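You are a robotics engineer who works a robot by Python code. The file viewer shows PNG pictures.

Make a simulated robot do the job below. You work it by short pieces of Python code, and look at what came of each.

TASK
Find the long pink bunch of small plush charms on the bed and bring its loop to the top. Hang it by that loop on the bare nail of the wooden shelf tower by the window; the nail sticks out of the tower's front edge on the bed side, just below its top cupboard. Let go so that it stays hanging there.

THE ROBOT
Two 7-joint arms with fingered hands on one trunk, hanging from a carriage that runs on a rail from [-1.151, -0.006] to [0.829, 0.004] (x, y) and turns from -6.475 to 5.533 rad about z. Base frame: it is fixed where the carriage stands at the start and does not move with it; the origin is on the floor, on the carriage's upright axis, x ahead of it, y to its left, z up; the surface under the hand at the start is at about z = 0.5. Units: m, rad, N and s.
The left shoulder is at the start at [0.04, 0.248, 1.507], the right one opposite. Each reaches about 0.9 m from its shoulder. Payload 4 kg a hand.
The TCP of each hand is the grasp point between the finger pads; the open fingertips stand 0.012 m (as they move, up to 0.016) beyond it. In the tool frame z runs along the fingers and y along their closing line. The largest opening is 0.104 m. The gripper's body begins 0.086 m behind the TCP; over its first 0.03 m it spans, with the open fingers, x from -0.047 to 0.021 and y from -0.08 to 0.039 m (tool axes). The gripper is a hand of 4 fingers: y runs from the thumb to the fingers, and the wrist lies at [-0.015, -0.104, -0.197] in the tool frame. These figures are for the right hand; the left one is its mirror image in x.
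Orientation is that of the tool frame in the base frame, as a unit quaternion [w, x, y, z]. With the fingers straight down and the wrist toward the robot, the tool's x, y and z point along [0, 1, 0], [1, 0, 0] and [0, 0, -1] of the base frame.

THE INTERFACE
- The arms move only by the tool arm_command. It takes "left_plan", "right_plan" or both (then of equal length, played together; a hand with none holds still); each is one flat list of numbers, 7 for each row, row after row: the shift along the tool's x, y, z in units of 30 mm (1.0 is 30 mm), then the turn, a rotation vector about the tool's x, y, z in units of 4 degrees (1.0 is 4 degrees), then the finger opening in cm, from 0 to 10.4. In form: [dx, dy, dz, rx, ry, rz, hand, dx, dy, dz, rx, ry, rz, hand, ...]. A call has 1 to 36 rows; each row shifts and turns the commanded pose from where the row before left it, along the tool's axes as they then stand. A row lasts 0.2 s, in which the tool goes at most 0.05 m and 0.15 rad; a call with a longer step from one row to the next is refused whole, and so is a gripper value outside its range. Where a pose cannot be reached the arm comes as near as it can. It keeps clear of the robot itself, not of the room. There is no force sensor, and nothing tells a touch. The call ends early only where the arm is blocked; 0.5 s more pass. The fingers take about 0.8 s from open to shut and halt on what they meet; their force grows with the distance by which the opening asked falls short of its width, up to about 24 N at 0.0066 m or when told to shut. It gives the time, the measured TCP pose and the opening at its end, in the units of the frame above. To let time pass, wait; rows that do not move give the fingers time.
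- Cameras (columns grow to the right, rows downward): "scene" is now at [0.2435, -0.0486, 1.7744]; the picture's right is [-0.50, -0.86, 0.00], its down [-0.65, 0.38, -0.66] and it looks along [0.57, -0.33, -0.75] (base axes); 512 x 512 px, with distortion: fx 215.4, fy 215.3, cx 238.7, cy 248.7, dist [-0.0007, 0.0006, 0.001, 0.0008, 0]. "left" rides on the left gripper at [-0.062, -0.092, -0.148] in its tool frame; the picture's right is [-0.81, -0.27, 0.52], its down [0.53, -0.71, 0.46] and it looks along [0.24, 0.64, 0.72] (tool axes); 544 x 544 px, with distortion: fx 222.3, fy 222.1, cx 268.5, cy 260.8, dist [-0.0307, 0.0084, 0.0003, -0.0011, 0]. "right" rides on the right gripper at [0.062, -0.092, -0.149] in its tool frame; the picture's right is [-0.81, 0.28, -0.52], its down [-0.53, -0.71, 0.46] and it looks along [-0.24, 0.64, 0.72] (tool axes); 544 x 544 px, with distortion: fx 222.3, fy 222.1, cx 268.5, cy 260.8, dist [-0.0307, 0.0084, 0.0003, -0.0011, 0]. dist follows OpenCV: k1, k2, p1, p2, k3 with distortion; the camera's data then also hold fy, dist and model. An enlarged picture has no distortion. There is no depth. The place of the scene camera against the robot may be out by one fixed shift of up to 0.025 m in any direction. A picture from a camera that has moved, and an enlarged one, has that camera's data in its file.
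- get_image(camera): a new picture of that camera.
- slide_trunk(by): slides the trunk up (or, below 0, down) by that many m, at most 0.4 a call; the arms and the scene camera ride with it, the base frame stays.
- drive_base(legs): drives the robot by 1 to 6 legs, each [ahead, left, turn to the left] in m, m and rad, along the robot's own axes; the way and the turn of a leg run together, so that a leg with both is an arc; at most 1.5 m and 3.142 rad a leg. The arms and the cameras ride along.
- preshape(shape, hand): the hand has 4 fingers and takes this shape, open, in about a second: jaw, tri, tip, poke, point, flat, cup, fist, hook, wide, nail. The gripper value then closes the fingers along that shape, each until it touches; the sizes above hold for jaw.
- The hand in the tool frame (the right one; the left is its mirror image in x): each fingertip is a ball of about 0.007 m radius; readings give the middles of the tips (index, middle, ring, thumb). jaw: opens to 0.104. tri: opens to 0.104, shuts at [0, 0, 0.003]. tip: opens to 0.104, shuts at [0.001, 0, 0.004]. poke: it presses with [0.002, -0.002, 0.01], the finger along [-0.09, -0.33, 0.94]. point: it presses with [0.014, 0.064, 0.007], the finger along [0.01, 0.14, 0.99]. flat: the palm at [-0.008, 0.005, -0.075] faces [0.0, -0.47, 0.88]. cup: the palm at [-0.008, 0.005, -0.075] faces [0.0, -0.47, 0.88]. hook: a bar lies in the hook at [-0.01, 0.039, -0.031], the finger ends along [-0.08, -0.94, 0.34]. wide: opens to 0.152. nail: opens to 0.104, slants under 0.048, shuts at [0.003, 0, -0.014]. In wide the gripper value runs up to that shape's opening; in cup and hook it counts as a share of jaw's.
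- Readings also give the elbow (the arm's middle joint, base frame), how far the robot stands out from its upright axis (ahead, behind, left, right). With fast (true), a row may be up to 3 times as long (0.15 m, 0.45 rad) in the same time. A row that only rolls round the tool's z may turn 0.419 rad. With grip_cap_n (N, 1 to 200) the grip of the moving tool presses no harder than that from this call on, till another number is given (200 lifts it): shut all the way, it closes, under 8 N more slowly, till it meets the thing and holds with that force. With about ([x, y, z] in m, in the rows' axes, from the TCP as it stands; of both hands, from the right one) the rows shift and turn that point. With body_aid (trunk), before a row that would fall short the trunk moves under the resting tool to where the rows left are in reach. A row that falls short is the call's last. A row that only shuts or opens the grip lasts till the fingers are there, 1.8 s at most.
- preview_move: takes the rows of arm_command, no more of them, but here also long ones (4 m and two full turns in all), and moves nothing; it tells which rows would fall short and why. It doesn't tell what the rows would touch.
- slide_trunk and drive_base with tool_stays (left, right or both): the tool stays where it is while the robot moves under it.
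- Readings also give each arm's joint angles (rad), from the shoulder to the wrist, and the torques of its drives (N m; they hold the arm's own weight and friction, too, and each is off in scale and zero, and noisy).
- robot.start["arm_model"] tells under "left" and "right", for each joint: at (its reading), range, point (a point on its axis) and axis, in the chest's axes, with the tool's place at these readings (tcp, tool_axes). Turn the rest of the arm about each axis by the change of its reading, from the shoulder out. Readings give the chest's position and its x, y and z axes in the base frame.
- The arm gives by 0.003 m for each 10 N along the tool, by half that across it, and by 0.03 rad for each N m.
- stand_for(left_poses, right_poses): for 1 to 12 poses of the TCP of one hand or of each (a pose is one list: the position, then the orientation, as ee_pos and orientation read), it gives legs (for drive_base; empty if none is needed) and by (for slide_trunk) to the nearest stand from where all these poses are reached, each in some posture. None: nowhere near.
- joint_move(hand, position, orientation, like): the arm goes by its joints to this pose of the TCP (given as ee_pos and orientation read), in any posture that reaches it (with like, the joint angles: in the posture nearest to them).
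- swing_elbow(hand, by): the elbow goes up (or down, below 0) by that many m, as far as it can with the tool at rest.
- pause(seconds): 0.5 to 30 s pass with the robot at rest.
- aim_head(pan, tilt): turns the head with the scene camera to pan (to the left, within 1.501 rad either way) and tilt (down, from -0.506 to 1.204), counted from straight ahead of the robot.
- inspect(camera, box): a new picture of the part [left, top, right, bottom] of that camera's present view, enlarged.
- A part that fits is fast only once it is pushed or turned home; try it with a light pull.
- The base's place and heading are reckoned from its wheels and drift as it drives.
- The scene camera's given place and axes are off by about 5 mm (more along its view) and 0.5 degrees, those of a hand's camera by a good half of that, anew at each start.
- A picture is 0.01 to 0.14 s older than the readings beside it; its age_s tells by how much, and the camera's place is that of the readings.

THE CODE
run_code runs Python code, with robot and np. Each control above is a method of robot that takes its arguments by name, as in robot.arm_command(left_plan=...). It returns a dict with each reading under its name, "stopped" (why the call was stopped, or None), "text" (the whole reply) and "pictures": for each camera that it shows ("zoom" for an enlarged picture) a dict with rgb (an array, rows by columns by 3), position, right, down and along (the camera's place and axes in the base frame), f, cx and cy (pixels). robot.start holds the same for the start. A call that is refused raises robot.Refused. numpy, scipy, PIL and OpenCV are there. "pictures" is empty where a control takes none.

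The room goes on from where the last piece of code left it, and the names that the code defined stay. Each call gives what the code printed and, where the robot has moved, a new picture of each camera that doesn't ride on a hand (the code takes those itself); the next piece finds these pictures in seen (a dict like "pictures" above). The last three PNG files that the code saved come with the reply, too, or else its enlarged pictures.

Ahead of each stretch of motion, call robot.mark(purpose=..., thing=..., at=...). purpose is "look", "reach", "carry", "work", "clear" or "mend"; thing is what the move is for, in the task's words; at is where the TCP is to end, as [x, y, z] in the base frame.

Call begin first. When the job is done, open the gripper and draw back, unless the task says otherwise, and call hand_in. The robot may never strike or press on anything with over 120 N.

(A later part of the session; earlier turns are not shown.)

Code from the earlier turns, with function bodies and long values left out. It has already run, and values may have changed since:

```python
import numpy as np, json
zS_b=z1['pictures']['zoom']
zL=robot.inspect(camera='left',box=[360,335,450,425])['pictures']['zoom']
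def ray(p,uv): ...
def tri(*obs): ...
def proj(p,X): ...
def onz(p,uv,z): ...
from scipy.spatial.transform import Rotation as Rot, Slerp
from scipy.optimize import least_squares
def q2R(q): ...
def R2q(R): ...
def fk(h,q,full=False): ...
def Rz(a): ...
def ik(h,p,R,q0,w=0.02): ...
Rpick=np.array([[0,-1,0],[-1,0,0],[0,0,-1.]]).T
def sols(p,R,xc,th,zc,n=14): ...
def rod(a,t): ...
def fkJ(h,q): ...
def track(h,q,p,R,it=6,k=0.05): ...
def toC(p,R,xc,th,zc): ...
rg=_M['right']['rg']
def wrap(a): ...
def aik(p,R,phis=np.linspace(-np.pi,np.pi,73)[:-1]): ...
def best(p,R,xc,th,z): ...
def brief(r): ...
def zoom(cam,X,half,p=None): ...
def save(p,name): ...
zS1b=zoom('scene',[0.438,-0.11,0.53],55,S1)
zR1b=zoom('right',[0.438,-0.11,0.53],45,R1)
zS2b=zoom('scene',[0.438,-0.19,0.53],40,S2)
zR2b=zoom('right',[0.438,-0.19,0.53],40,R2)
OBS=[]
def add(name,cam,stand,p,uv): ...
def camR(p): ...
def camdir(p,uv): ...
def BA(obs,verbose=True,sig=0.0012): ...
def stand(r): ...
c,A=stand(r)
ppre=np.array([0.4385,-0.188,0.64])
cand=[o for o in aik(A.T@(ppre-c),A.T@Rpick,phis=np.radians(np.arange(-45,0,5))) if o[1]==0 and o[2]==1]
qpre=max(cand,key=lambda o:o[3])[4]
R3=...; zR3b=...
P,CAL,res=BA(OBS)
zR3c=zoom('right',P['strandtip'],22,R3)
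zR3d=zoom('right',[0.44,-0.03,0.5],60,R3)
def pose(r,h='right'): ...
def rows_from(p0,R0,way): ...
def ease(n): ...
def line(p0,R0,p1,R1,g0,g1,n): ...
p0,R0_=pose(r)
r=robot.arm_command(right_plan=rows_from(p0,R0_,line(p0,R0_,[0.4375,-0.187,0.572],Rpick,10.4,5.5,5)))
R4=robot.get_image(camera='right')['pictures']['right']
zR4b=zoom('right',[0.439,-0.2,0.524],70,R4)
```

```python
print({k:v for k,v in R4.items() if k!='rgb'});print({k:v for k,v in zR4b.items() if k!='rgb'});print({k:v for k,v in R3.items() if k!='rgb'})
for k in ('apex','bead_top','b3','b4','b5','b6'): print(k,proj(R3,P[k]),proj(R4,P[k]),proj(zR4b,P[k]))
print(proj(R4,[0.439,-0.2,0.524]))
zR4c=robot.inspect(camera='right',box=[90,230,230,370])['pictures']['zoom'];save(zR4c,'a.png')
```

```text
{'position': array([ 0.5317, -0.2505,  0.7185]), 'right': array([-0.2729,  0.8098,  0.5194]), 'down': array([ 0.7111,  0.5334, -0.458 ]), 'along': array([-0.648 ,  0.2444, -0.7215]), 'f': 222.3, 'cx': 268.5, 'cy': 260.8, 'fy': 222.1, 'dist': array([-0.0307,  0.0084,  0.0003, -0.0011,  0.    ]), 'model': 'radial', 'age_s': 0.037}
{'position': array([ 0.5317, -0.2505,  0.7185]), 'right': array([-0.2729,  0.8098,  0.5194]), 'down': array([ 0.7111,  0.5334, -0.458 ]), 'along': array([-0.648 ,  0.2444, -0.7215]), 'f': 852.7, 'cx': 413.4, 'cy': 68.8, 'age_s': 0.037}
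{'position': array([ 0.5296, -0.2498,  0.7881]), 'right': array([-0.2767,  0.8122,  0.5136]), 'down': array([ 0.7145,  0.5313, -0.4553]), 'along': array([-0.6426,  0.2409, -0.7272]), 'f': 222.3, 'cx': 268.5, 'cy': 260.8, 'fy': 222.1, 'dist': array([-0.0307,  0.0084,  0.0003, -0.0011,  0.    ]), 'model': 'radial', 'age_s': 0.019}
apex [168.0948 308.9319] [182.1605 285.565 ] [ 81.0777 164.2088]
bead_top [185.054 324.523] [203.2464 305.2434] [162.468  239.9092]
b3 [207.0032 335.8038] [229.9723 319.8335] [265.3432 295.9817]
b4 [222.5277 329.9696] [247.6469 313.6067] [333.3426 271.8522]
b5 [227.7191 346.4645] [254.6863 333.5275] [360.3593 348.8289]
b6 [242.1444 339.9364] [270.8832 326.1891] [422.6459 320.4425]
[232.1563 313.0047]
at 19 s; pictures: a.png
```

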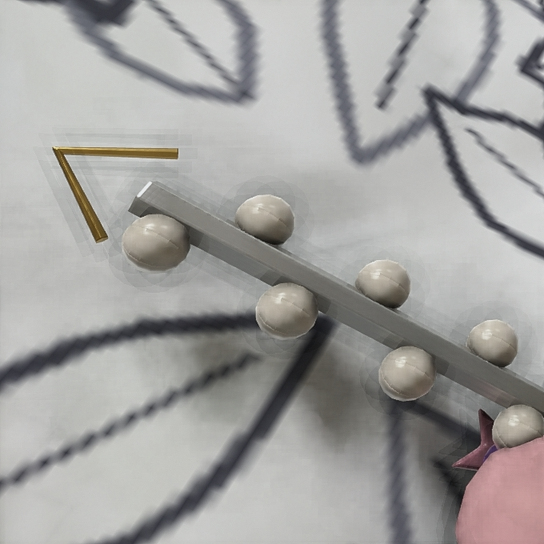

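```python
R4b=robot.get_image(camera='right');print(R4b.get('time'));R4b=R4b['pictures']['right']
zR4d=robot.inspect(camera='right',box=[90,230,230,370])['pictures']['zoom']
print(np.abs(zR4d['rgb'].astype(float)-zR4c['rgb']).mean())
S4=robot.get_image(camera='scene')['pictures']['scene'];L4=robot.get_image(camera='left')['pictures']['left']
zS4b=zoom('scene',[0.44,-0.26,0.524],35,S4)
zL4b=zoom('left',[0.44,-0.25,0.524],40,L4)
save(zR4d,'a.png');save(zS4b,'b.png');save(zL4b,'c.png')
for k,v in {'apex':(57,150),'endA':(102,240),'endB':(178,154),'strandtip':(141,198),'bead_top':(156,242),'bead_top2':(265,219),'b3':(287,310),'b4':(384,284),'b5':(407,373),'b6':(492,343)}.items(): print(k,onz(zR4c,v,0.5245),P[k])
```

```text
None
7.662098111303345
apex [ 0.4598 -0.3097  0.5245] [ 0.4396 -0.2528  0.5241]
endA [ 0.4714 -0.2917  0.5245] [ 0.4498 -0.2354  0.5217]
endB [ 0.4483 -0.292   0.5245] [ 0.4287 -0.2356  0.5256]
strandtip [ 0.4604 -0.2916  0.5245] [ 0.4395 -0.2347  0.5229]
bead_top [ 0.467  -0.2837  0.5245] [ 0.4463 -0.2278  0.5244]
bead_top2 [ 0.4518 -0.2694  0.5245] [ 0.432  -0.2136  0.5253]
b3 [ 0.467  -0.2546  0.5245] [ 0.4466 -0.1996  0.5252]
b4 [ 0.4519 -0.24    0.5245] [ 0.432  -0.1855  0.5249]
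b5 [ 0.4672 -0.2256  0.5245] [ 0.4465 -0.1713  0.5246]
b6 [ 0.452  -0.2113  0.5245] [ 0.432  -0.1577  0.5262]
at 19 s; pictures: a.png, b.png, c.png
```

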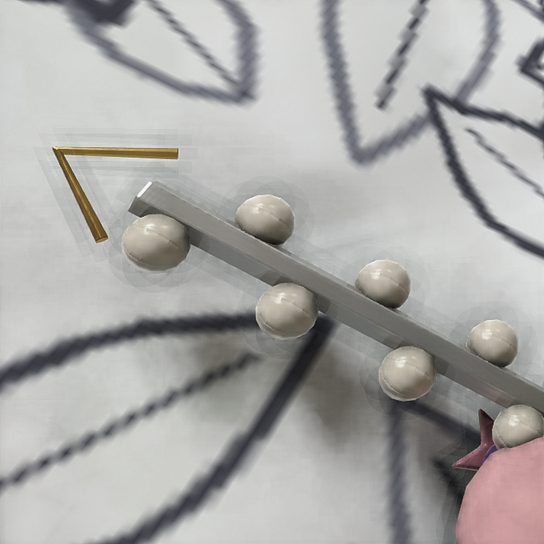

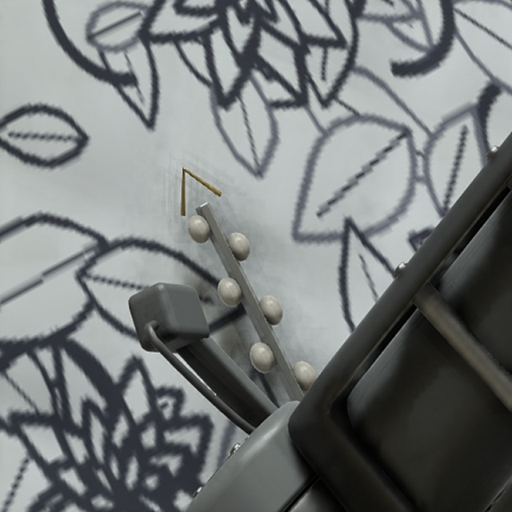

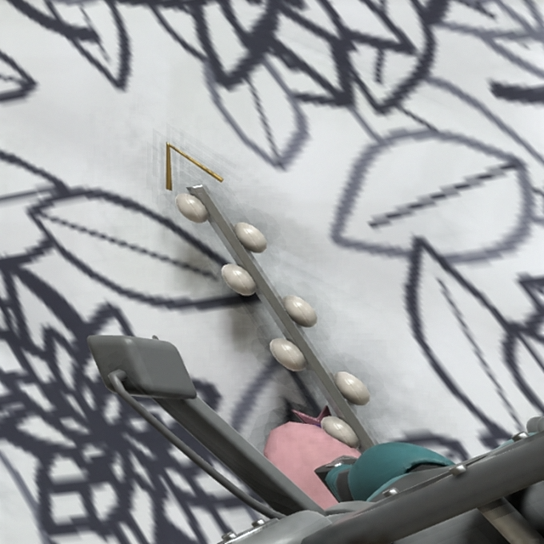

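```python
n4={'apex':[(57,150),(184,169),(169,144)],'endA':[(102,240),(184,215),(169,189)],'endB':[(178,154),(221,194),(223,179)],'strandtip':[(141,198),(202,206),(195,189)],'bead_top':[(156,242),(199,228),(192,208)],'bead_top2':[(265,219),(239,246),(251,237)],'b3':[(287,310),(230,292),(238,279)],'b4':[(384,284),(271,310),(300,310)],'b5':[(407,373),(262,357),(288,354)],'b6':[(492,343),None,(352,387)]}
for k,v in n4.items():
    add('n_'+k,'right',1,zR4c,v[0]);add('n_'+k,'left',1,zL4b,v[2])
    if v[1]: add('n_'+k,'scene',1,zS4b,v[1])
add('leaf3','right',1,zR4c,(428,88));add('leaf3','scene',1,zS4b,(348,220));add('leaf3','left',1,zL4b,(418,240))
add('leaftip','right',1,zR4c,(331,319))
add('leaf4','right',1,zR4c,(360,162));add('leaf4','scene',1,zS4b,(297,237));add('leaf4','left',1,zL4b,(334,243));add('leaf4','right',1,zR3b,(91,80));add('leaf4','scene',1,zS2b,(215,100))
add('leaf5','right',1,zR4c,(251,98));add('leaf5','scene',1,zS4b,(260,176));add('leaf5','left',1,zL4b,(281,167));add('leaf5','scene',1,zS2b,(181,45))
P,CAL,res=BA(OBS)
for k in n4: print(k,P['n_'+k]-P[k])
print([(o[0],o[1],o[2],round(e*1000,1)) for o,e in zip(OBS,res) if e>0.0025])
```

```text
cams [[ 0.0032  0.0085 -0.001  -0.0109  0.0035 -0.0031]
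 [-0.0183  0.0028  0.0196  0.0019 -0.0294  0.0046]
 [ 0.0009 -0.0014 -0.0113  0.0022 -0.002   0.0021]] odo [-0.0001  0.0068 -0.0082] rms 0.0016354126579787634 max 0.004962260465222532 ('bead_top2', 'scene', 0)
apex [ 0.4388 -0.2528  0.5269] [0.0011 0.001  0.0041]
b3 [ 0.4458 -0.1994  0.5289] [0.0013 0.0012 0.0043]
b4 [ 0.4312 -0.1854  0.5289] [0.0013 0.0012 0.0039]
b5 [ 0.4456 -0.1712  0.5285] [0.0013 0.0013 0.0039]
b6 [ 0.4312 -0.1576  0.5302] [0.0013 0.0013 0.0037]
bead0 [ 0.4434 -0.0009  0.5134] [0.002  0.0017 0.0069]
bead_top [ 0.4452 -0.2276  0.5266] [0.0011 0.001  0.0042]
bead_top2 [ 0.431  -0.2134  0.5282] [0.0012 0.0011 0.0039]
door [ 0.8454 -0.5982  1.6613] [0.0021 0.0026 0.003 ]
endA [ 0.4488 -0.2353  0.5239] [0.0011 0.001  0.0042]
endB [ 0.4276 -0.2355  0.5279] [0.0011 0.001  0.0039]
flower [ 0.3194 -0.1153  0.4963] [0.0017 0.0018 0.0069]
head [ 0.837  -0.6043  1.6447] [0.002  0.0026 0.003 ]
leaf2 [ 0.4633 -0.2229  0.5082] [0.0011 0.0011 0.0049]
leaf3 [ 0.3881 -0.2558  0.5118] [0.0011 0.0011 0.0031]
leaf4 [ 0.4169 -0.2596  0.5088] [0.0016 0.001  0.004 ]
leaf5 [ 0.4196 -0.289   0.5136] [0.0016 0.0012 0.0037]
leaftip [ 0.4551 -0.2435  0.507 ] [0.0011 0.001  0.0039]
n_apex [ 0.4591 -0.3065  0.5291] [0.0013 0.0013 0.0039]
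n_b3 [ 0.4655 -0.2527  0.5288] [0.0021 0.001  0.0065]
n_b4 [ 0.4509 -0.2386  0.5297] [0.0021 0.0011 0.0054]
n_b5 [ 0.4661 -0.2246  0.5309] [0.0022 0.0013 0.0066]
n_b6 [ 0.45   -0.2102  0.528 ] [0.0026 0.0016 0.0064]
n_bead_top [ 0.4655 -0.2813  0.5282] [0.0016 0.0012 0.005 ]
n_bead_top2 [ 0.451  -0.2673  0.5293] [0.0019 0.0011 0.0049]
n_endA [ 0.4695 -0.2894  0.5267] [0.0014 0.0013 0.0047]
n_endB [ 0.4467 -0.2898  0.5269] [0.0016 0.0012 0.0042]
n_strandtip [ 0.46   -0.2886  0.5305] [0.0016 0.0013 0.0045]
root [ 0.8622 -0.6022  1.6456] [0.0022 0.0027 0.003 ]
strandtip [ 0.4385 -0.2346  0.5254] [0.0011 0.001  0.004 ]
apex [ 0.0203 -0.0538  0.0022]
endA [ 0.0207 -0.0541  0.0029]
endB [ 0.0192 -0.0543 -0.001 ]
strandtip [ 0.0216 -0.054   0.0051]
bead_top [ 0.0203 -0.0537  0.0016]
bead_top2 [ 0.02   -0.0538  0.0011]
b3 [ 0.0197 -0.0532 -0.0001]
b4 [ 0.0197 -0.0532  0.0008]
b5 [ 0.0205 -0.0534  0.0024]
b6 [ 0.0189 -0.0525 -0.0023]
[('apex', 'scene', 0, np.float64(4.5)), ('endA', 'scene', 0, np.float64(4.2)), ('endB', 'scene', 0, np.float64(3.1)), ('strandtip', 'scene', 0, np.float64(4.1)), ('bead0', 'scene', 0, np.float64(2.8)), ('bead0', 'left', 0, np.float64(3.1)), ('bead_top', 'scene', 0, np.float64(4.3)), ('bead_top2', 'scene', 0, np.float64(5.0)), ('leaftip', 'scene', 0, np.float64(2.6)), ('leaftip', 'left', 0, np.float64(2.9)), ('leaftip', 'right', 0, np.float64(2.8)), ('flower', 'scene', 0, np.float64(3.4)), ('leaftip', 'right', 1, np.float64(3.3)), ('leaf2', 'left', 0, np.float64(3.5)), ('leaf2', 'scene', 0, np.float64(3.7)), ('leaf3', 'left', 1, np.float64(2.7)), ('leaf4', 'left', 1, np.float64(3.2)), ('leaf4', 'right', 1, np.float64(2.7))]
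at 19 s; pictures: none, as the robot has not moved
```

```python
o3={o[0]:o[4] for o in OBS if o[3] is zR3b}
for z in (0.515,0.52,0.525,0.53,0.535):
    a=[np.linalg.norm(onz(zR3b,o3[i],z)-onz(zR3b,o3[j],z)) for i,j in(('apex','b6'),('bead_top','b5'),('bead_top2','b6'))]
    b=[np.linalg.norm(onz(zR4c,n4[i][0],z)-onz(zR4c,n4[j][0],z)) for i,j in(('apex','b6'),('bead_top','b5'),('bead_top2','b6'))]
    print(z,np.array(a),np.array(b))
for k,uv in (('leaf3',(428,88)),('leaf4',(360,162)),('leaftip',(331,319))): print(k,tri((zR3b,o3[k]),(zR4c,uv)))
print('--- stand 1, scene+right only')
P1,CAL1,res1=BA([o for o in OBS if o[2]==1 and o[1]!='left' and o[0] not in('n_b6',)])
```

```text
0.515 [0.1011 0.0593 0.0591] [0.1035 0.0609 0.061 ]
0.52 [0.0992 0.0582 0.0581] [0.101  0.0594 0.0595]
0.525 [0.0974 0.0571 0.057 ] [0.0985 0.0579 0.058 ]
0.53 [0.0955 0.056  0.0559] [0.0959 0.0564 0.0565]
0.535 [0.0937 0.055  0.0548] [0.0934 0.0549 0.055 ]
leaf3 (array([ 0.3912, -0.2574,  0.5124]), [0.0003, 0.0003])
leaf4 (array([ 0.418 , -0.2616,  0.5055]), [0.0008, 0.0008])
leaftip (array([ 0.4544, -0.2453,  0.4956]), [0.0002, 0.0002])
--- stand 1, scene+right only
cams [[-0.0001  0.0016 -0.0034 -0.006   0.0008 -0.    ]
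 [-0.      0.     -0.     -0.     -0.      0.    ]
 [-0.0044  0.007  -0.0067 -0.0013 -0.0046  0.0018]] odo [ 0. -0.  0.] rms 0.0006846310687481642 max 0.0026636148081529225 ('leaftip', 'right', 1)
apex [ 0.4385 -0.2551  0.5294] [0.0014 0.0011 0.0048]
b3 [ 0.4456 -0.202   0.5304] [0.0014 0.0013 0.0046]
b4 [ 0.4312 -0.188   0.5304] [0.0015 0.0014 0.0043]
b5 [ 0.4456 -0.1738  0.5298] [0.0015 0.0014 0.0043]
b6 [ 0.4313 -0.1602  0.5316] [0.0015 0.0014 0.004 ]
bead0 [ 0.4445 -0.0074  0.5321] [0.0025 0.0028 0.0116]
bead_top [ 0.4456 -0.2302  0.5308] [0.0014 0.0012 0.0049]
bead_top2 [ 0.4317 -0.2161  0.5322] [0.0014 0.0012 0.0045]
door [ 0.8441 -0.6032  1.6596] [0.0046 0.0045 0.0042]
endA [ 0.449  -0.2378  0.5278] [0.0014 0.0011 0.0051]
endB [ 0.4277 -0.2379  0.5309] [0.0014 0.0012 0.0046]
flower [ 0.3217 -0.1196  0.5104] [0.0028 0.0022 0.011 ]
head [ 0.8352 -0.6084  1.6433] [0.0044 0.0045 0.0043]
leaf2 [ 0.4636 -0.2258  0.5135] [0.0014 0.0012 0.0055]
leaf3 [ 0.3871 -0.2578  0.5118] [0.0013 0.0012 0.0036]
leaf4 [ 0.4139 -0.2619  0.5048] [0.0018 0.0012 0.0045]
leaf5 [ 0.4183 -0.2913  0.5133] [0.0023 0.0013 0.0049]
leaftip [ 0.4539 -0.246   0.5062] [0.0014 0.0011 0.0045]
n_apex [ 0.4582 -0.3088  0.5303] [0.0022 0.0018 0.006 ]
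n_b3 [ 0.4613 -0.2556  0.519 ] [0.005  0.0011 0.0153]
n_b4 [ 0.449  -0.2411  0.5269] [0.0034 0.0012 0.0085]
n_b5 [ 0.4641 -0.2269  0.527 ] [0.0031 0.0016 0.0094]
n_bead_top [ 0.4635 -0.2844  0.5257] [0.0031 0.0018 0.0094]
n_bead_top2 [ 0.449  -0.2701  0.5271] [0.0035 0.0013 0.0087]
n_endA [ 0.4685 -0.292   0.5274] [0.0027 0.0019 0.0084]
n_endB [ 0.4453 -0.2925  0.5263] [0.0027 0.0016 0.0067]
n_strandtip [ 0.4576 -0.2919  0.5272] [0.0028 0.0018 0.0076]
root [ 0.8612 -0.6072  1.6438] [0.0049 0.0048 0.0044]
strandtip [ 0.4386 -0.237   0.5285] [0.0014 0.0012 0.0048]
at 19 s; pictures: none, as the robot has not moved
```

```python
pg=np.array([0.4565,-0.2415,0.531])
robot.mark(purpose='reach',thing='bunch of plush charms',at=list(map(float,pg)))
p0,R0_=pose(r)
way=[]
for s,z,g in [(0.18,0.5715,5.5),(0.5,0.571,5.4),(0.8,0.567,5.2),(0.96,0.557,5.0),(1,0.545,4.8),(1,0.535,4.6),(1,0.531,4.6)]:
    pp=p0+(pg-p0)*s;pp[2]=z;way.append((pp,Rpick,g))
r=robot.arm_command(right_plan=rows_from(p0,R0_,way));brief(r);print(r['right_fingertips'])
R5=robot.get_image(camera='right')['pictures']['right']
zR5=zoom('right',[0.458,-0.262,0.53],70,R5)
for k in n4: print(k,proj(zR5,P['n_'+k]))
save(R5,'a.png');save(zR5,'b.png')
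```

```text
stopped None
time 20.8
right_ee_pos [0.4556, -0.2426, 0.5305]
right_orientation [0.0, 0.707, -0.707, 0.002]
right_width 0.0464
right_joint angles [0.782, 0.613, -2.15, 1.649, -2.466, 1.452, 0.19]
right_elbow [0.3224, -0.2736, 0.9871]
left_ee_pos [0.7007, -0.4571, 1.4973]
robot x, y, heading [0.7016, 0.0064, -1.442]
chest position [0.7055, 0.0034, 1.1976]
head pan, tilt [-0.527, 0.855]
[[0.0053, 0.0297, 0.0045], [-0.0107, 0.0304, 0.0035], [-0.0267, 0.0306, -0.001], [-0.0001, -0.0306, 0.0034]]
apex [ 80.2031 166.1393]
endA [129.3415 257.7415]
endB [177.3311 169.6723]
strandtip [161.0221 214.5328]
bead_top [177.0623 259.4594]
bead_top2 [265.2333 235.3926]
b3 [298.9716 328.0444]
b4 [375.9435 300.8925]
b5 [413.3356 391.3611]
b6 [473.3411 360.5325]
at 21 s; pictures: scene, a.png, b.png
```

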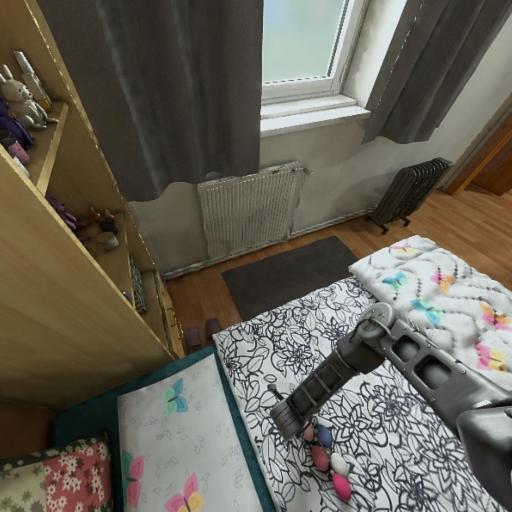

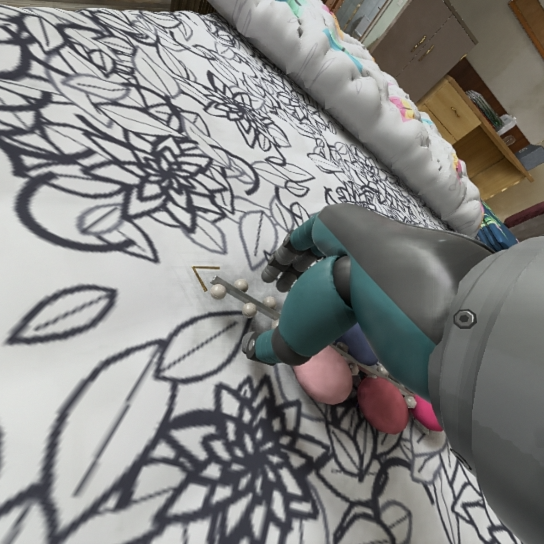

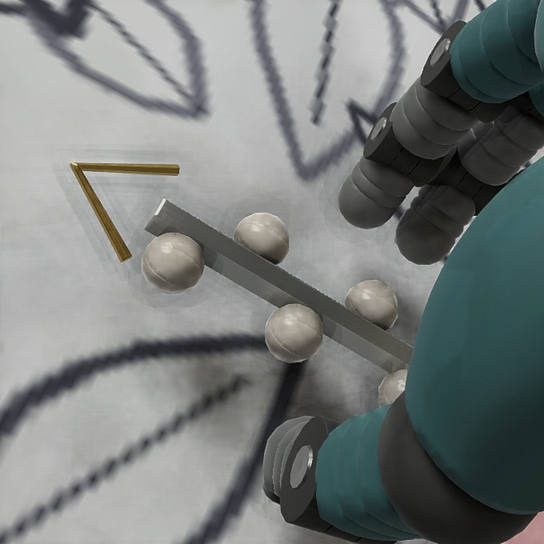

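```python
n5={'apex':(75,165),'endA':(126,259),'endB':(179,170),'strandtip':(156,215),'bead_top':(172,262),'bead_top2':(262,238),'b3':(294,332),'b4':(371,304)}
for k,v in n5.items(): add('n_'+k,'right',1,zR5,v)
add('leaf4','right',1,zR5,(307,176));add('leaf5','right',1,zR5,(204,113));add('leaf3','right',1,zR5,(349,103))
P1,CAL1,res1=BA([o for o in OBS if o[2]==1 and o[1]!='left' and o[0] not in('n_b6','leaftip')],verbose=False)
print(CAL1,np.sqrt((res1**2).mean()))
p5,Rt5=pose(r)
for k in n5: print(k,P1['n_'+k],Rt5.T@(P1['n_'+k]-p5))
for t in r['right_fingertips']: print(proj(zR5,p5+Rt5@np.array(t)))
```

```text
[[ 0.0003  0.0098  0.0071 -0.0078  0.001   0.002 ]
 [-0.     -0.      0.     -0.      0.      0.    ]
 [-0.016   0.0164  0.0099 -0.0027 -0.0039  0.0012]] 0.0007745614419149277
apex [ 0.459  -0.3078  0.5318] [ 0.0652 -0.0034 -0.0011]
endA [ 0.4703 -0.291   0.5308] [ 0.0484 -0.0147 -0.0001]
endB [ 0.4488 -0.2904  0.5329] [ 0.0478  0.0067 -0.0023]
strandtip [ 0.4605 -0.2902  0.5332] [ 0.0476 -0.0049 -0.0025]
bead_top [ 0.4663 -0.2831  0.5311] [ 0.0405 -0.0107 -0.0004]
bead_top2 [ 0.4526 -0.2689  0.5326] [ 0.0263  0.003  -0.0021]
b3 [ 0.4671 -0.2551  0.5317] [ 0.0125 -0.0115 -0.0011]
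b4 [ 0.4529 -0.2409  0.5321] [-0.0017  0.0027 -0.0016]
[364.5602 199.4133]
[420.9197 229.6973]
[483.7117 255.4626]
[303.6919 447.0359]
at 21 s; pictures: none, as the robot has not moved
```

```python
r=robot.arm_command(right_plan=[0,0,0,0,0,0,0, 0,0,0,0,0,0,0]);brief(r);print(r['right_fingertips'],r['right_joint torques'])
R6=robot.get_image(camera='right')['pictures']['right']
zR6=zoom('right',[0.458,-0.262,0.53],70,R6)
save(R6,'a.png');save(zR6,'b.png')
```

```text
stopped None
time 23.4
right_ee_pos [0.4561, -0.2426, 0.5321]
right_orientation [-0.001, 0.71, -0.704, 0.0]
right_width 0.001
right_joint angles [0.784, 0.611, -2.154, 1.651, -2.468, 1.456, 0.185]
right_elbow [0.3274, -0.2746, 0.9853]
left_ee_pos [0.7009, -0.457, 1.4973]
robot x, y, heading [0.7016, 0.0064, -1.442]
chest position [0.7056, 0.0035, 1.1976]
head pan, tilt [-0.527, 0.855]
[[0.0079, 0.0047, 0.0036], [-0.0114, 0.0045, 0.0033], [-0.0284, 0.0051, 0.001], [0.0012, -0.0094, 0.0024]] [9.0, 2.46, 3.67, 2.76, 0.14, 0.51, 0.16]
at 23 s; pictures: scene, a.png, b.png
```

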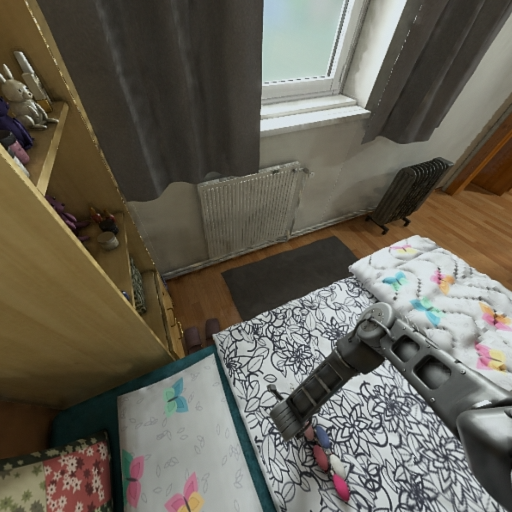

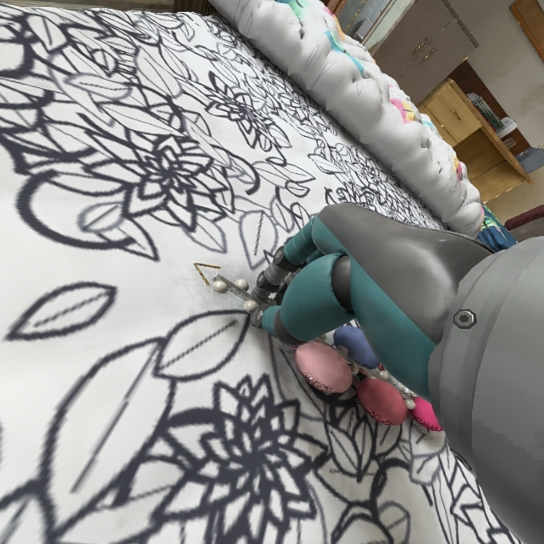

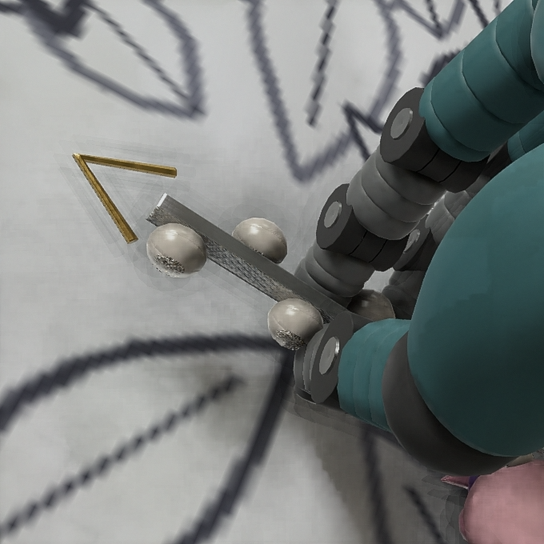

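```python
zR6b=robot.inspect(camera='right',box=[225,255,305,335])['pictures']['zoom']
S6=robot.get_image(camera='scene')['pictures']['scene'];L6=robot.get_image(camera='left')['pictures']['left']
zS6=zoom('scene',[0.458,-0.2,0.53],50,S6);zL6=zoom('left',[0.458,-0.22,0.53],55,L6)
save(zR6b,'a.png');save(zS6,'b.png');save(zL6,'c.png')
p6,Rt6=pose(r)
for t in r['right_fingertips']: print(proj(zR6b,p6+Rt6@np.array(t)))
```

```text
[228.6095 266.6352]
[354.7456 342.833 ]
[471.8423 397.4033]
[244.0273 388.3798]
at 23 s; pictures: a.png, b.png, c.png
```

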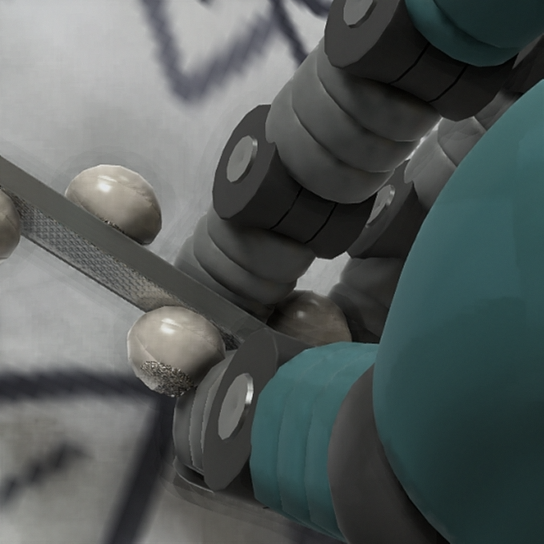

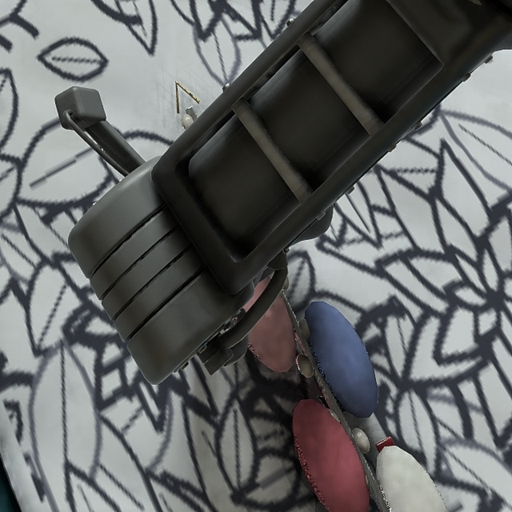

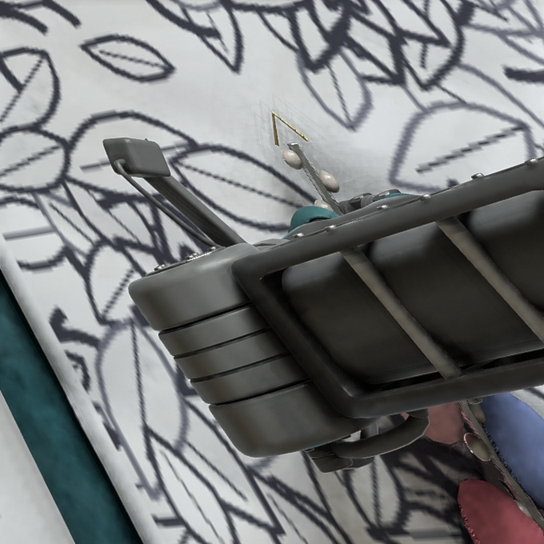

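```python
# object model: x toward the loop, y toward endB (finger side), z as the tool's z at the pick
MOD={'apex':(0.0176,0,0),'endA':(0.0005,-0.0107,0),'endB':(0.0005,0.0107,0),'strandtip':(0,0,0),'bead_top':(-0.007,-0.007,0),'bead_top2':(-0.0211,0.007,0),'b3':(-0.0351,-0.007,0),'b4':(-0.0492,0.007,0),'b5':(-0.0632,-0.007,0),'b6':(-0.0773,0.007,0)}
MOD={k:np.array(v,float) for k,v in MOD.items()}
def fitpose(obs,t0,R0=np.eye(3),prior=None):
    rs=[(MOD[k],)+ray(p,uv) for k,p,uv in obs]
    def f(v):
        R=R0@Rot.from_rotvec(v[3:]).as_matrix()
        e=[np.cross(R@m+v[:3]-o,d) for m,o,d in rs]
        return np.concatenate(e)*1000
    s=least_squares(f,np.r_[t0,0,0,0])
    return s.x[:3],R0@Rot.from_rotvec(s.x[3:]).as_matrix(),np.sqrt((s.fun**2).mean())
t,Ro,e=fitpose([(k,zR5,v) for k,v in n5.items()],p5+Rt5@[0.048,0,0],Rt5)
print('before',Rt5.T@(t-p5),np.degrees(Rot.from_matrix(Rt5.T@Ro).as_rotvec()),e)
n6={'apex':(76,157),'endA':(133,240),'endB':(176,173),'strandtip':(157,208),'bead_top':(176,250),'bead_top2':(260,243),'b3':(296,323)}
t,Ro,e=fitpose([(k,zR6,v) for k,v in n6.items()],p6+Rt6@[0.048,0,0],Rt6)
print('after',Rt6.T@(t-p6),np.degrees(Rot.from_matrix(Rt6.T@Ro).as_rotvec()),e)
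def Rlift(th,psi=0): return Rz(psi)@Rpick@Rot.from_rotvec([0,th,0]).as_matrix()
print(Rlift(np.pi/2).round(2),Rlift(np.pi/2,np.pi/2).round(2))
```

```text
before [ 0.0471 -0.0065 -0.0028] [-5.9737  1.424  -0.9753] 0.11875739910045284
after [ 0.047  -0.0046 -0.0009] [13.9392 -2.1827  3.3131] 0.20032550916872655
[[ 0. -1.  0.]
 [-0.  0. -1.]
 [ 1.  0. -0.]] [[ 0. -0.  1.]
 [-0. -1. -0.]
 [ 1.  0. -0.]]
at 23 s; pictures: none, as the robot has not moved
```

```python
def liftpose(s):
    # s 0..1 : tilt to upright, then swing toward the tower
    th=np.pi/2*min(1,s/0.8)
    u=np.clip((s-0.35)/0.65,0,1);u=3*u*u-2*u**3
    psi=np.radians(70)*u
    z=0.532+0.245*np.sin(th)+0.03*s+0.36*s**2.5
    return np.array([0.456+0.17*u,-0.2426-0.27*s**1.3,z]),Rlift(th,psi)
ss=np.linspace(0,1,31)[1:]
pv=robot.preview_move(right_plan=rows_from(p6,Rt6,[(*liftpose(s),0) for s in ss]));print(pv['text'])
c,A=stand(r)
for s in np.linspace(0,1,11):
    pp,RR=liftpose(s)
    cand=[o for o in aik(A.T@(pp-c),A.T@RR,phis=np.radians(np.arange(-60,70,10))) if o[1]==0 and o[2]==1 and o[4][4]<0]
    b=max(cand,key=lambda o:o[3]) if cand else None
    print(round(s,1),pp,b and (round(np.degrees(b[0])),round(b[3],2),b[4].round(2)))
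```

```text
right hand would fall short: row 13, 14, 15, 16, 17, 18, 19, 20, 21, 22, 23, 24, 25, 26, 27, 28 (row 13: joint 3, 6 at its end (1 is at the shoulder); short by 0.009 m and 0.035 rad; another posture of the arm reaches the last pose; with body_aid the robot looks for a place from which the rows are in reach)
right fingertips at the last pose, as now bent (base frame): [[0.626, -0.519, 1.174], [0.625, -0.519, 1.155], [0.623, -0.518, 1.138], [0.63, -0.504, 1.167]]
0.0 [ 0.456  -0.2426  0.532 ] (-30, np.float64(0.37), array([ 0.75,  0.63, -2.1 ,  1.65, -2.49,  1.48,  0.16]))
0.1 [ 0.456  -0.2561  0.5839] (-40, np.float64(0.24), array([ 0.95,  0.61, -2.32,  1.86, -2.54,  1.55,  0.47]))
0.2 [ 0.456  -0.2759  0.6382] (-40, np.float64(0.2), array([ 1.01,  0.66, -2.35,  2.02, -2.66,  1.71,  0.63]))
0.3 [ 0.456  -0.299   0.6949] (-40, np.float64(0.1), array([ 1.07,  0.69, -2.38,  2.15, -2.76,  1.88,  0.74]))
0.4 [ 0.4589 -0.3246  0.7537] (-50, np.float64(0.01), array([ 1.26,  0.6 , -2.53,  2.26, -2.73,  1.99,  0.95]))
0.5 [ 0.479  -0.3523  0.8143] None
0.6 [ 0.5121 -0.3816  0.8767] None
0.7 [ 0.5508 -0.4124  0.9409] None
0.8 [ 0.5876 -0.4446  1.0071] None
0.9 [ 0.6152 -0.478   1.0806] None
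1.0 [ 0.626  -0.5126  1.167 ] (30, np.float64(0.05), array([ 0.1 ,  0.75, -0.12,  2.47, -2.71,  0.7 , -1.11]))
at 23 s; pictures: scene
```

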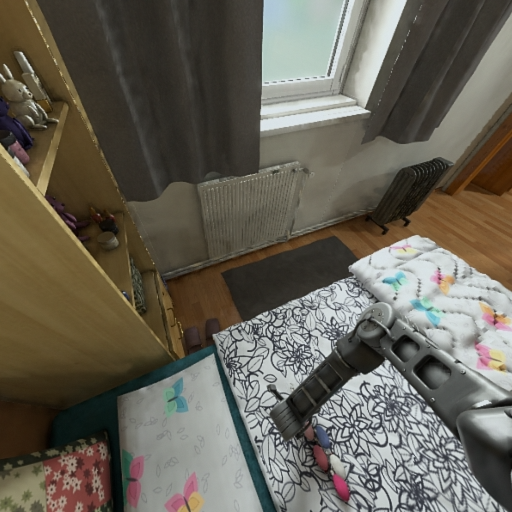

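```python
q6=np.array(r['right_joint angles'])
pend=np.array([0.72,-0.575,1.22]);Rend=Rlift(np.pi/2,np.radians(73))
cand=[o for o in aik(A.T@(pend-c),A.T@Rend,phis=np.radians(np.arange(-20,70,10))) if o[1]==0 and o[2]==1 and o[4][4]<0]
for o in cand: print(round(np.degrees(o[0])),round(o[3],2),o[4].round(2))
qe=max(cand,key=lambda o:o[3])[4]
for s in np.linspace(0,1,11):
    x,R=fk('right',q6+(qe-q6)*s);x=A@x+c;R=A@R
    print(round(s,1),x,'axis',R[:,0].round(2),'z',R[:,2].round(2),'far',(x-0.25*R[:,0]).round(3))
```

```text
20 0.04 [ 0.75  0.73 -0.64  2.2  -2.82  0.78 -0.84]
30 0.09 [ 0.64  0.6  -0.51  2.2  -2.77  0.83 -1.03]
40 0.12 [ 0.56  0.46 -0.4   2.2  -2.74  0.89 -1.22]
50 0.14 [ 0.5   0.3  -0.3   2.2  -2.73  0.95 -1.39]
60 0.14 [ 0.46  0.15 -0.23  2.2  -2.72  1.01 -1.56]
0.0 [ 0.4556 -0.2418  0.5315] axis [ 0.01 -1.   -0.  ] z [ 0.  0. -1.] far [0.453 0.008 0.532]
0.1 [ 0.5706 -0.264   0.5526] axis [ 0.12 -0.99 -0.03] z [ 0.24  0.06 -0.97] far [ 0.542 -0.016  0.56 ]
0.2 [ 0.6755 -0.2909  0.5971] axis [ 0.23 -0.97  0.01] z [ 0.45  0.1  -0.89] far [ 0.617 -0.048  0.595]
0.3 [ 0.7641 -0.3223  0.6616] axis [ 0.33 -0.94  0.12] z [ 0.62  0.12 -0.77] far [ 0.681 -0.088  0.632]
0.4 [ 0.8316 -0.3579  0.7413] axis [ 0.39 -0.88  0.28] z [ 0.76  0.13 -0.64] far [ 0.735 -0.138  0.672]
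0.5 [ 0.8746 -0.3966  0.8306] axis [ 0.39 -0.8   0.46] z [ 0.86  0.12 -0.5 ] far [ 0.778 -0.197  0.715]
0.6 [ 0.8914 -0.4371  0.9233] axis [ 0.33 -0.69  0.65] z [ 0.92  0.09 -0.37] far [ 0.809 -0.265  0.762]
0.7 [ 0.8822 -0.4776  1.0134] axis [ 0.24 -0.54  0.8 ] z [ 0.97  0.04 -0.26] far [ 0.823 -0.341  0.812]
0.8 [ 0.8485 -0.5157  1.0955] axis [ 0.13 -0.37  0.92] z [ 0.99 -0.04 -0.16] far [ 0.816 -0.422  0.866]
0.9 [ 0.7931 -0.549   1.1655] axis [ 0.04 -0.19  0.98] z [ 0.99 -0.15 -0.07] far [ 0.782 -0.502  0.92 ]
1.0 [ 0.7201 -0.575   1.2201] axis [-0.  0.  1.] z [ 0.96 -0.29  0.  ] far [ 0.72  -0.575  0.97 ]
at 23 s; pictures: none, as the robot has not moved
```

```python
N=12
Rsl=Slerp([0,1],Rot.from_matrix([Rt6,Rend]))
def world(q):
    x,R,J,Pj=fkJ('right',q);return A@x+c,A@R
pend=np.array([0.74,-0.585,1.22])
def cost(v):
    Q=np.vstack([q6,v.reshape(N,7)]);W=[world(q) for q in Q];X=np.array([w[0] for w in W]);Rs=[w[1] for w in W]
    e=[1.0*np.diff(Q,axis=0).ravel(),2*np.diff(Q,2,axis=0).ravel(),8*np.diff(X,axis=0).ravel(),15*np.diff(X,2,axis=0).ravel()]
    e.append(8*np.maximum(0,0.27-(Q[1:]-rg[:,0])).ravel());e.append(8*np.maximum(0,0.27-(rg[:,1]-Q[1:])).ravel())
    e.append(np.concatenate([2.5*Rot.from_matrix(Rs[i].T@Rs[i+1]).as_rotvec() for i in range(N)]))
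    e.append(100*(X[-1]-pend));e.append(10*Rot.from_matrix(Rs[-1].T@Rend).as_rotvec())
    far=np.array([x-0.25*R[:,0] for x,R in W])
    e.append(50*np.maximum(0,0.532+0.012*np.minimum(np.arange(N+1),3)-far[:,2])[1:])
    e.append(50*np.maximum(0,X[:,0]-0.74))
    e.append(np.array([15*(far[1,2]-0.545),15*(far[2,2]-0.56),20*(X[1,0]-0.462)]))
    return np.concatenate(e)
s=least_squares(cost,np.array([q6+(qe-q6)*t for t in np.linspace(0,1,N+1)[1:]]).ravel(),max_nfev=40)
Q=np.vstack([q6,s.x.reshape(N,7)])
for q in Q:
    x,R=world(q);print(q.round(2),x.round(3),R[:,0].round(2),(x-0.25*R[:,0]).round(3))
from scipy.interpolate import CubicSpline
cs=CubicSpline(np.linspace(0,1,N+1),Q)
x00,R00=world(q6)
def lp(s):
    x,R=world(cs(s));return x+(p6-x00)*(1-s),R
pv=robot.preview_move(right_plan=rows_from(p6,Rt6,[(*lp(s),0) for s in np.linspace(0,1,31)[1:]]));print(pv['text'])
```

```text
[ 0.78  0.61 -2.15  1.65 -2.47  1.46  0.18] [ 0.456 -0.242  0.531] [ 0.01 -1.   -0.  ] [0.453 0.008 0.532]
[ 0.83  0.71 -2.07  1.76 -2.55  1.45  0.11] [ 0.471 -0.29   0.565] [ 0.05 -1.    0.06] [ 0.459 -0.041  0.549]
[ 0.88  0.79 -1.97  1.87 -2.59  1.44  0.02] [ 0.494 -0.336  0.605] [ 0.08 -0.99  0.13] [ 0.473 -0.089  0.573]
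[ 0.91  0.87 -1.85  1.97 -2.6   1.43 -0.1 ] [ 0.52  -0.378  0.655] [ 0.13 -0.98  0.18] [ 0.488 -0.134  0.61 ]
[ 0.92  0.93 -1.71  2.07 -2.59  1.41 -0.22] [ 0.549 -0.416  0.711] [ 0.18 -0.95  0.26] [ 0.503 -0.178  0.647]
[ 0.91  0.98 -1.55  2.14 -2.59  1.38 -0.34] [ 0.577 -0.45   0.771] [ 0.24 -0.9   0.36] [ 0.518 -0.224  0.682]
[ 0.89  1.   -1.38  2.2  -2.59  1.33 -0.45] [ 0.604 -0.481  0.833] [ 0.28 -0.84  0.47] [ 0.535 -0.272  0.715]
[ 0.85  1.   -1.21  2.23 -2.59  1.27 -0.56] [ 0.631 -0.508  0.897] [ 0.3  -0.75  0.6 ] [ 0.556 -0.321  0.748]
[ 0.81  0.97 -1.04  2.25 -2.59  1.21 -0.67] [ 0.656 -0.531  0.961] [ 0.3  -0.63  0.71] [ 0.581 -0.372  0.783]
[ 0.76  0.91 -0.88  2.24 -2.58  1.13 -0.78] [ 0.68  -0.55   1.027] [ 0.27 -0.51  0.82] [ 0.611 -0.423  0.822]
[ 0.73  0.82 -0.73  2.21 -2.58  1.05 -0.91] [ 0.702 -0.565  1.092] [ 0.22 -0.36  0.91] [ 0.646 -0.475  0.865]
[ 0.7   0.69 -0.6   2.17 -2.6   0.96 -1.04] [ 0.721 -0.577  1.156] [ 0.14 -0.2   0.97] [ 0.687 -0.525  0.914]
[ 0.68  0.52 -0.49  2.12 -2.65  0.86 -1.18] [ 0.739 -0.585  1.22 ] [ 0.03 -0.03  1.  ] [ 0.732 -0.577  0.97 ]
every row is in reach
right fingertips at the last pose, as now bent (base frame): [[0.739, -0.592, 1.227], [0.738, -0.591, 1.208], [0.735, -0.59, 1.191], [0.742, -0.577, 1.22]]
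at 23 s; pictures: scene
```

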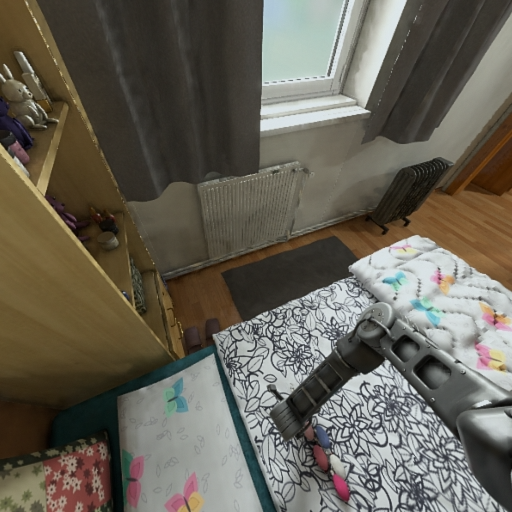

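```python
robot.mark(purpose='carry',thing='bunch of plush charms',at=[0.845,-0.607,1.58])
way=[]
for s,sz in [(0.002,0.018),(0.012,0.045),(0.035,0.075),(0.07,0.105),(0.11,0.135),(0.145,0.157),(0.167,0.167)]:
    x,_=lp(s);xz,R=lp(sz);x[2]=xz[2];way.append((x,R,0))
r=robot.arm_command(right_plan=rows_from(p6,Rt6,way));brief(r);print(r['right_fingertips'],r['right_joint torques'])
R7=robot.get_image(camera='right')['pictures']['right']
p7,Rt7=pose(r)
zR7=zoom('right',p7+Rt7@(Rt6.T@(np.array([0.458,-0.262,0.53])-p6)),70,R7)
save(R7,'a.png');save(zR7,'b.png')
```

```text
stopped None
time 25.2
right_ee_pos [0.4951, -0.3369, 0.6047]
right_orientation [-0.022, 0.735, -0.669, 0.109]
right_width 0.0012
right_joint angles [0.981, 0.756, -2.103, 1.868, -2.541, 1.398, 0.094]
right_elbow [0.2893, -0.2938, 1.0431]
left_ee_pos [0.7009, -0.4571, 1.4973]
robot x, y, heading [0.7016, 0.0064, -1.442]
chest position [0.7056, 0.0035, 1.1976]
head pan, tilt [-0.527, 0.855]
[[0.0079, 0.0037, 0.003], [-0.0102, 0.0056, 0.0036], [-0.0277, 0.0032, -0.0015], [0.0008, -0.0091, 0.0017]] [11.32, 3.09, 4.94, 3.22, 0.06, 0.25, 0.09]
at 25 s; pictures: scene, a.png, b.png
```

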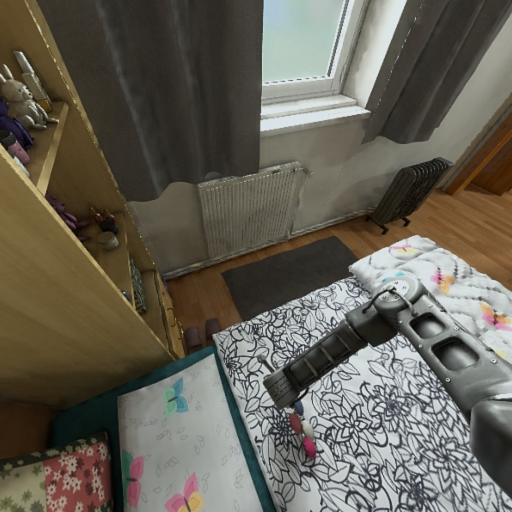

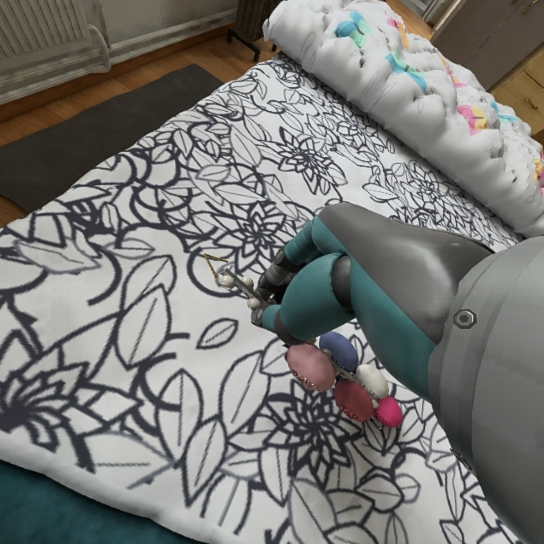

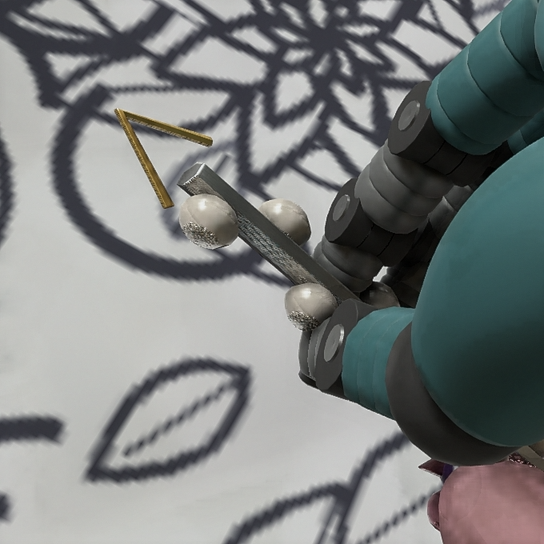

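```python
n7={'apex':(118,111),'endA':(169,206),'endB':(211,142),'strandtip':(191,175),'bead_top':(209,221),'bead_top2':(283,224),'b3':(310,306)}
t,Ro,e=fitpose([(k,zR7,v) for k,v in n7.items()],p7+Rt7@[0.048,0,0],Rt7)
print('now',Rt7.T@(t-p7),np.degrees(Rot.from_matrix(Rt7.T@Ro).as_rotvec()),e)
print('axis tool',Rt7.T@Ro[:,0],'world',Ro[:,0],'far',t-0.29*Ro[:,0],'at thumb',Rt7.T@(t-0.048*Ro[:,0]-p7))
S7=robot.get_image(camera='scene')['pictures']['scene'];L7=robot.get_image(camera='left')['pictures']['left']
zS7=zoom('scene',t-0.15*Ro[:,0],55,S7);zL7=zoom('left',t-0.13*Ro[:,0],65,L7)
zR7b=robot.inspect(camera='right',box=[270,305,410,445])['pictures']['zoom']
save(zR7b,'a.png');save(zS7,'b.png');save(zL7,'c.png')
```

```text
now [ 0.045   0.0015 -0.0083] [13.4915  8.4672  5.1912] 0.34066606911293024
axis tool [ 0.9851  0.1066 -0.1351] world [-0.0499 -0.9691  0.2416] far [ 0.5102 -0.0996  0.5483] at thumb [-0.0023 -0.0036 -0.0018]
at 25 s; pictures: a.png, b.png, c.png
```

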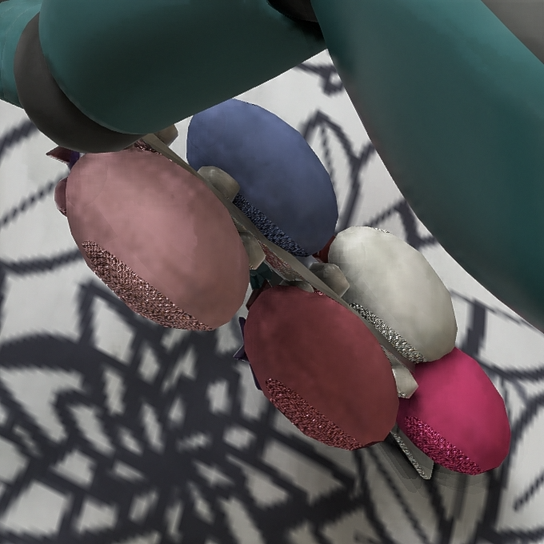

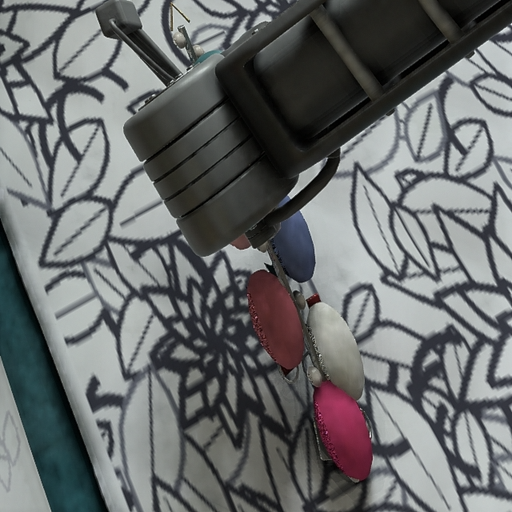

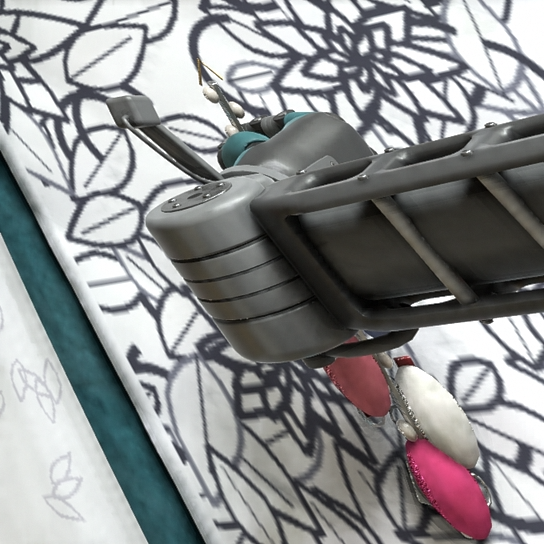

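```python
def corr(p,cam,CALx):
    i={'scene':0,'left':1,'right':2}[cam];Rm=camR(p);Rn=Rm@Rot.from_rotvec(CALx[i,:3]).as_matrix()
    q=dict(p);q['position']=p['position']+Rm@CALx[i,3:];q['right'],q['down'],q['along']=Rn.T;return q
for k,(a_,b_,c_) in {'magenta':((455,410),(343,429),(448,488)),'white':((392,294),(336,351),(438,415)),'bead0':((404,382),(315,376),(406,431))}.items():
    print(k,tri((corr(zR7b,'right',CAL1),a_),(corr(zS7,'scene',CAL1),b_)),tri((zR7b,a_),(zL7,c_)))
print('apex',tri((corr(zR7,'right',CAL1),n7['apex']),(corr(zS7,'scene',CAL1),(173,5))),tri((zR7,n7['apex']),(zL7,(198,58))))
MOD['bead0']=np.array([-0.2300,-0.007,0])
obs=[(k,corr(zR7,'right',CAL1),v) for k,v in n7.items()]+[('bead0',corr(zR7b,'right',CAL1),(404,382)),('bead0',corr(zS7,'scene',CAL1),(315,376)),('apex',corr(zS7,'scene',CAL1),(173,5))]
t,Ro,e=fitpose(obs,p7+Rt7@[0.048,0,0],Rt7)
print('now',Rt7.T@(t-p7),np.degrees(Rot.from_matrix(Rt7.T@Ro).as_rotvec()),e)
print('axis tool',Rt7.T@Ro[:,0],'world',Ro[:,0],'far',t-0.29*Ro[:,0],'at thumb',Rt7.T@(t-0.048*Ro[:,0]-p7))
```

```text
magenta (array([ 0.501 , -0.1339,  0.5398]), [0.0021, 0.0021]) (array([ 0.4973, -0.1322,  0.5346]), [0.0018, 0.0018])
white (array([ 0.4827, -0.1699,  0.5468]), [0.0019, 0.0019]) (array([ 0.4788, -0.1691,  0.5424]), [0.0024, 0.0024])
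bead0 (array([ 0.5048, -0.1653,  0.5519]), [0.0017, 0.0017]) (array([ 0.5019, -0.1643,  0.548 ]), [0.0015, 0.0015])
apex (array([ 0.492 , -0.3987,  0.62  ]), [0.0006, 0.0006]) (array([ 0.4919, -0.3991,  0.6163]), [0.0005, 0.0005])
now [ 0.0459  0.0017 -0.011 ] [11.6355 12.6856  1.6867] 0.8009266782933376
axis tool [ 0.9752  0.0513 -0.2151] world [-0.0117 -0.9445  0.3282] far [ 0.4985 -0.1072  0.526 ] at thumb [-0.001  -0.0008 -0.0007]
at 25 s; pictures: none, as the robot has not moved
```

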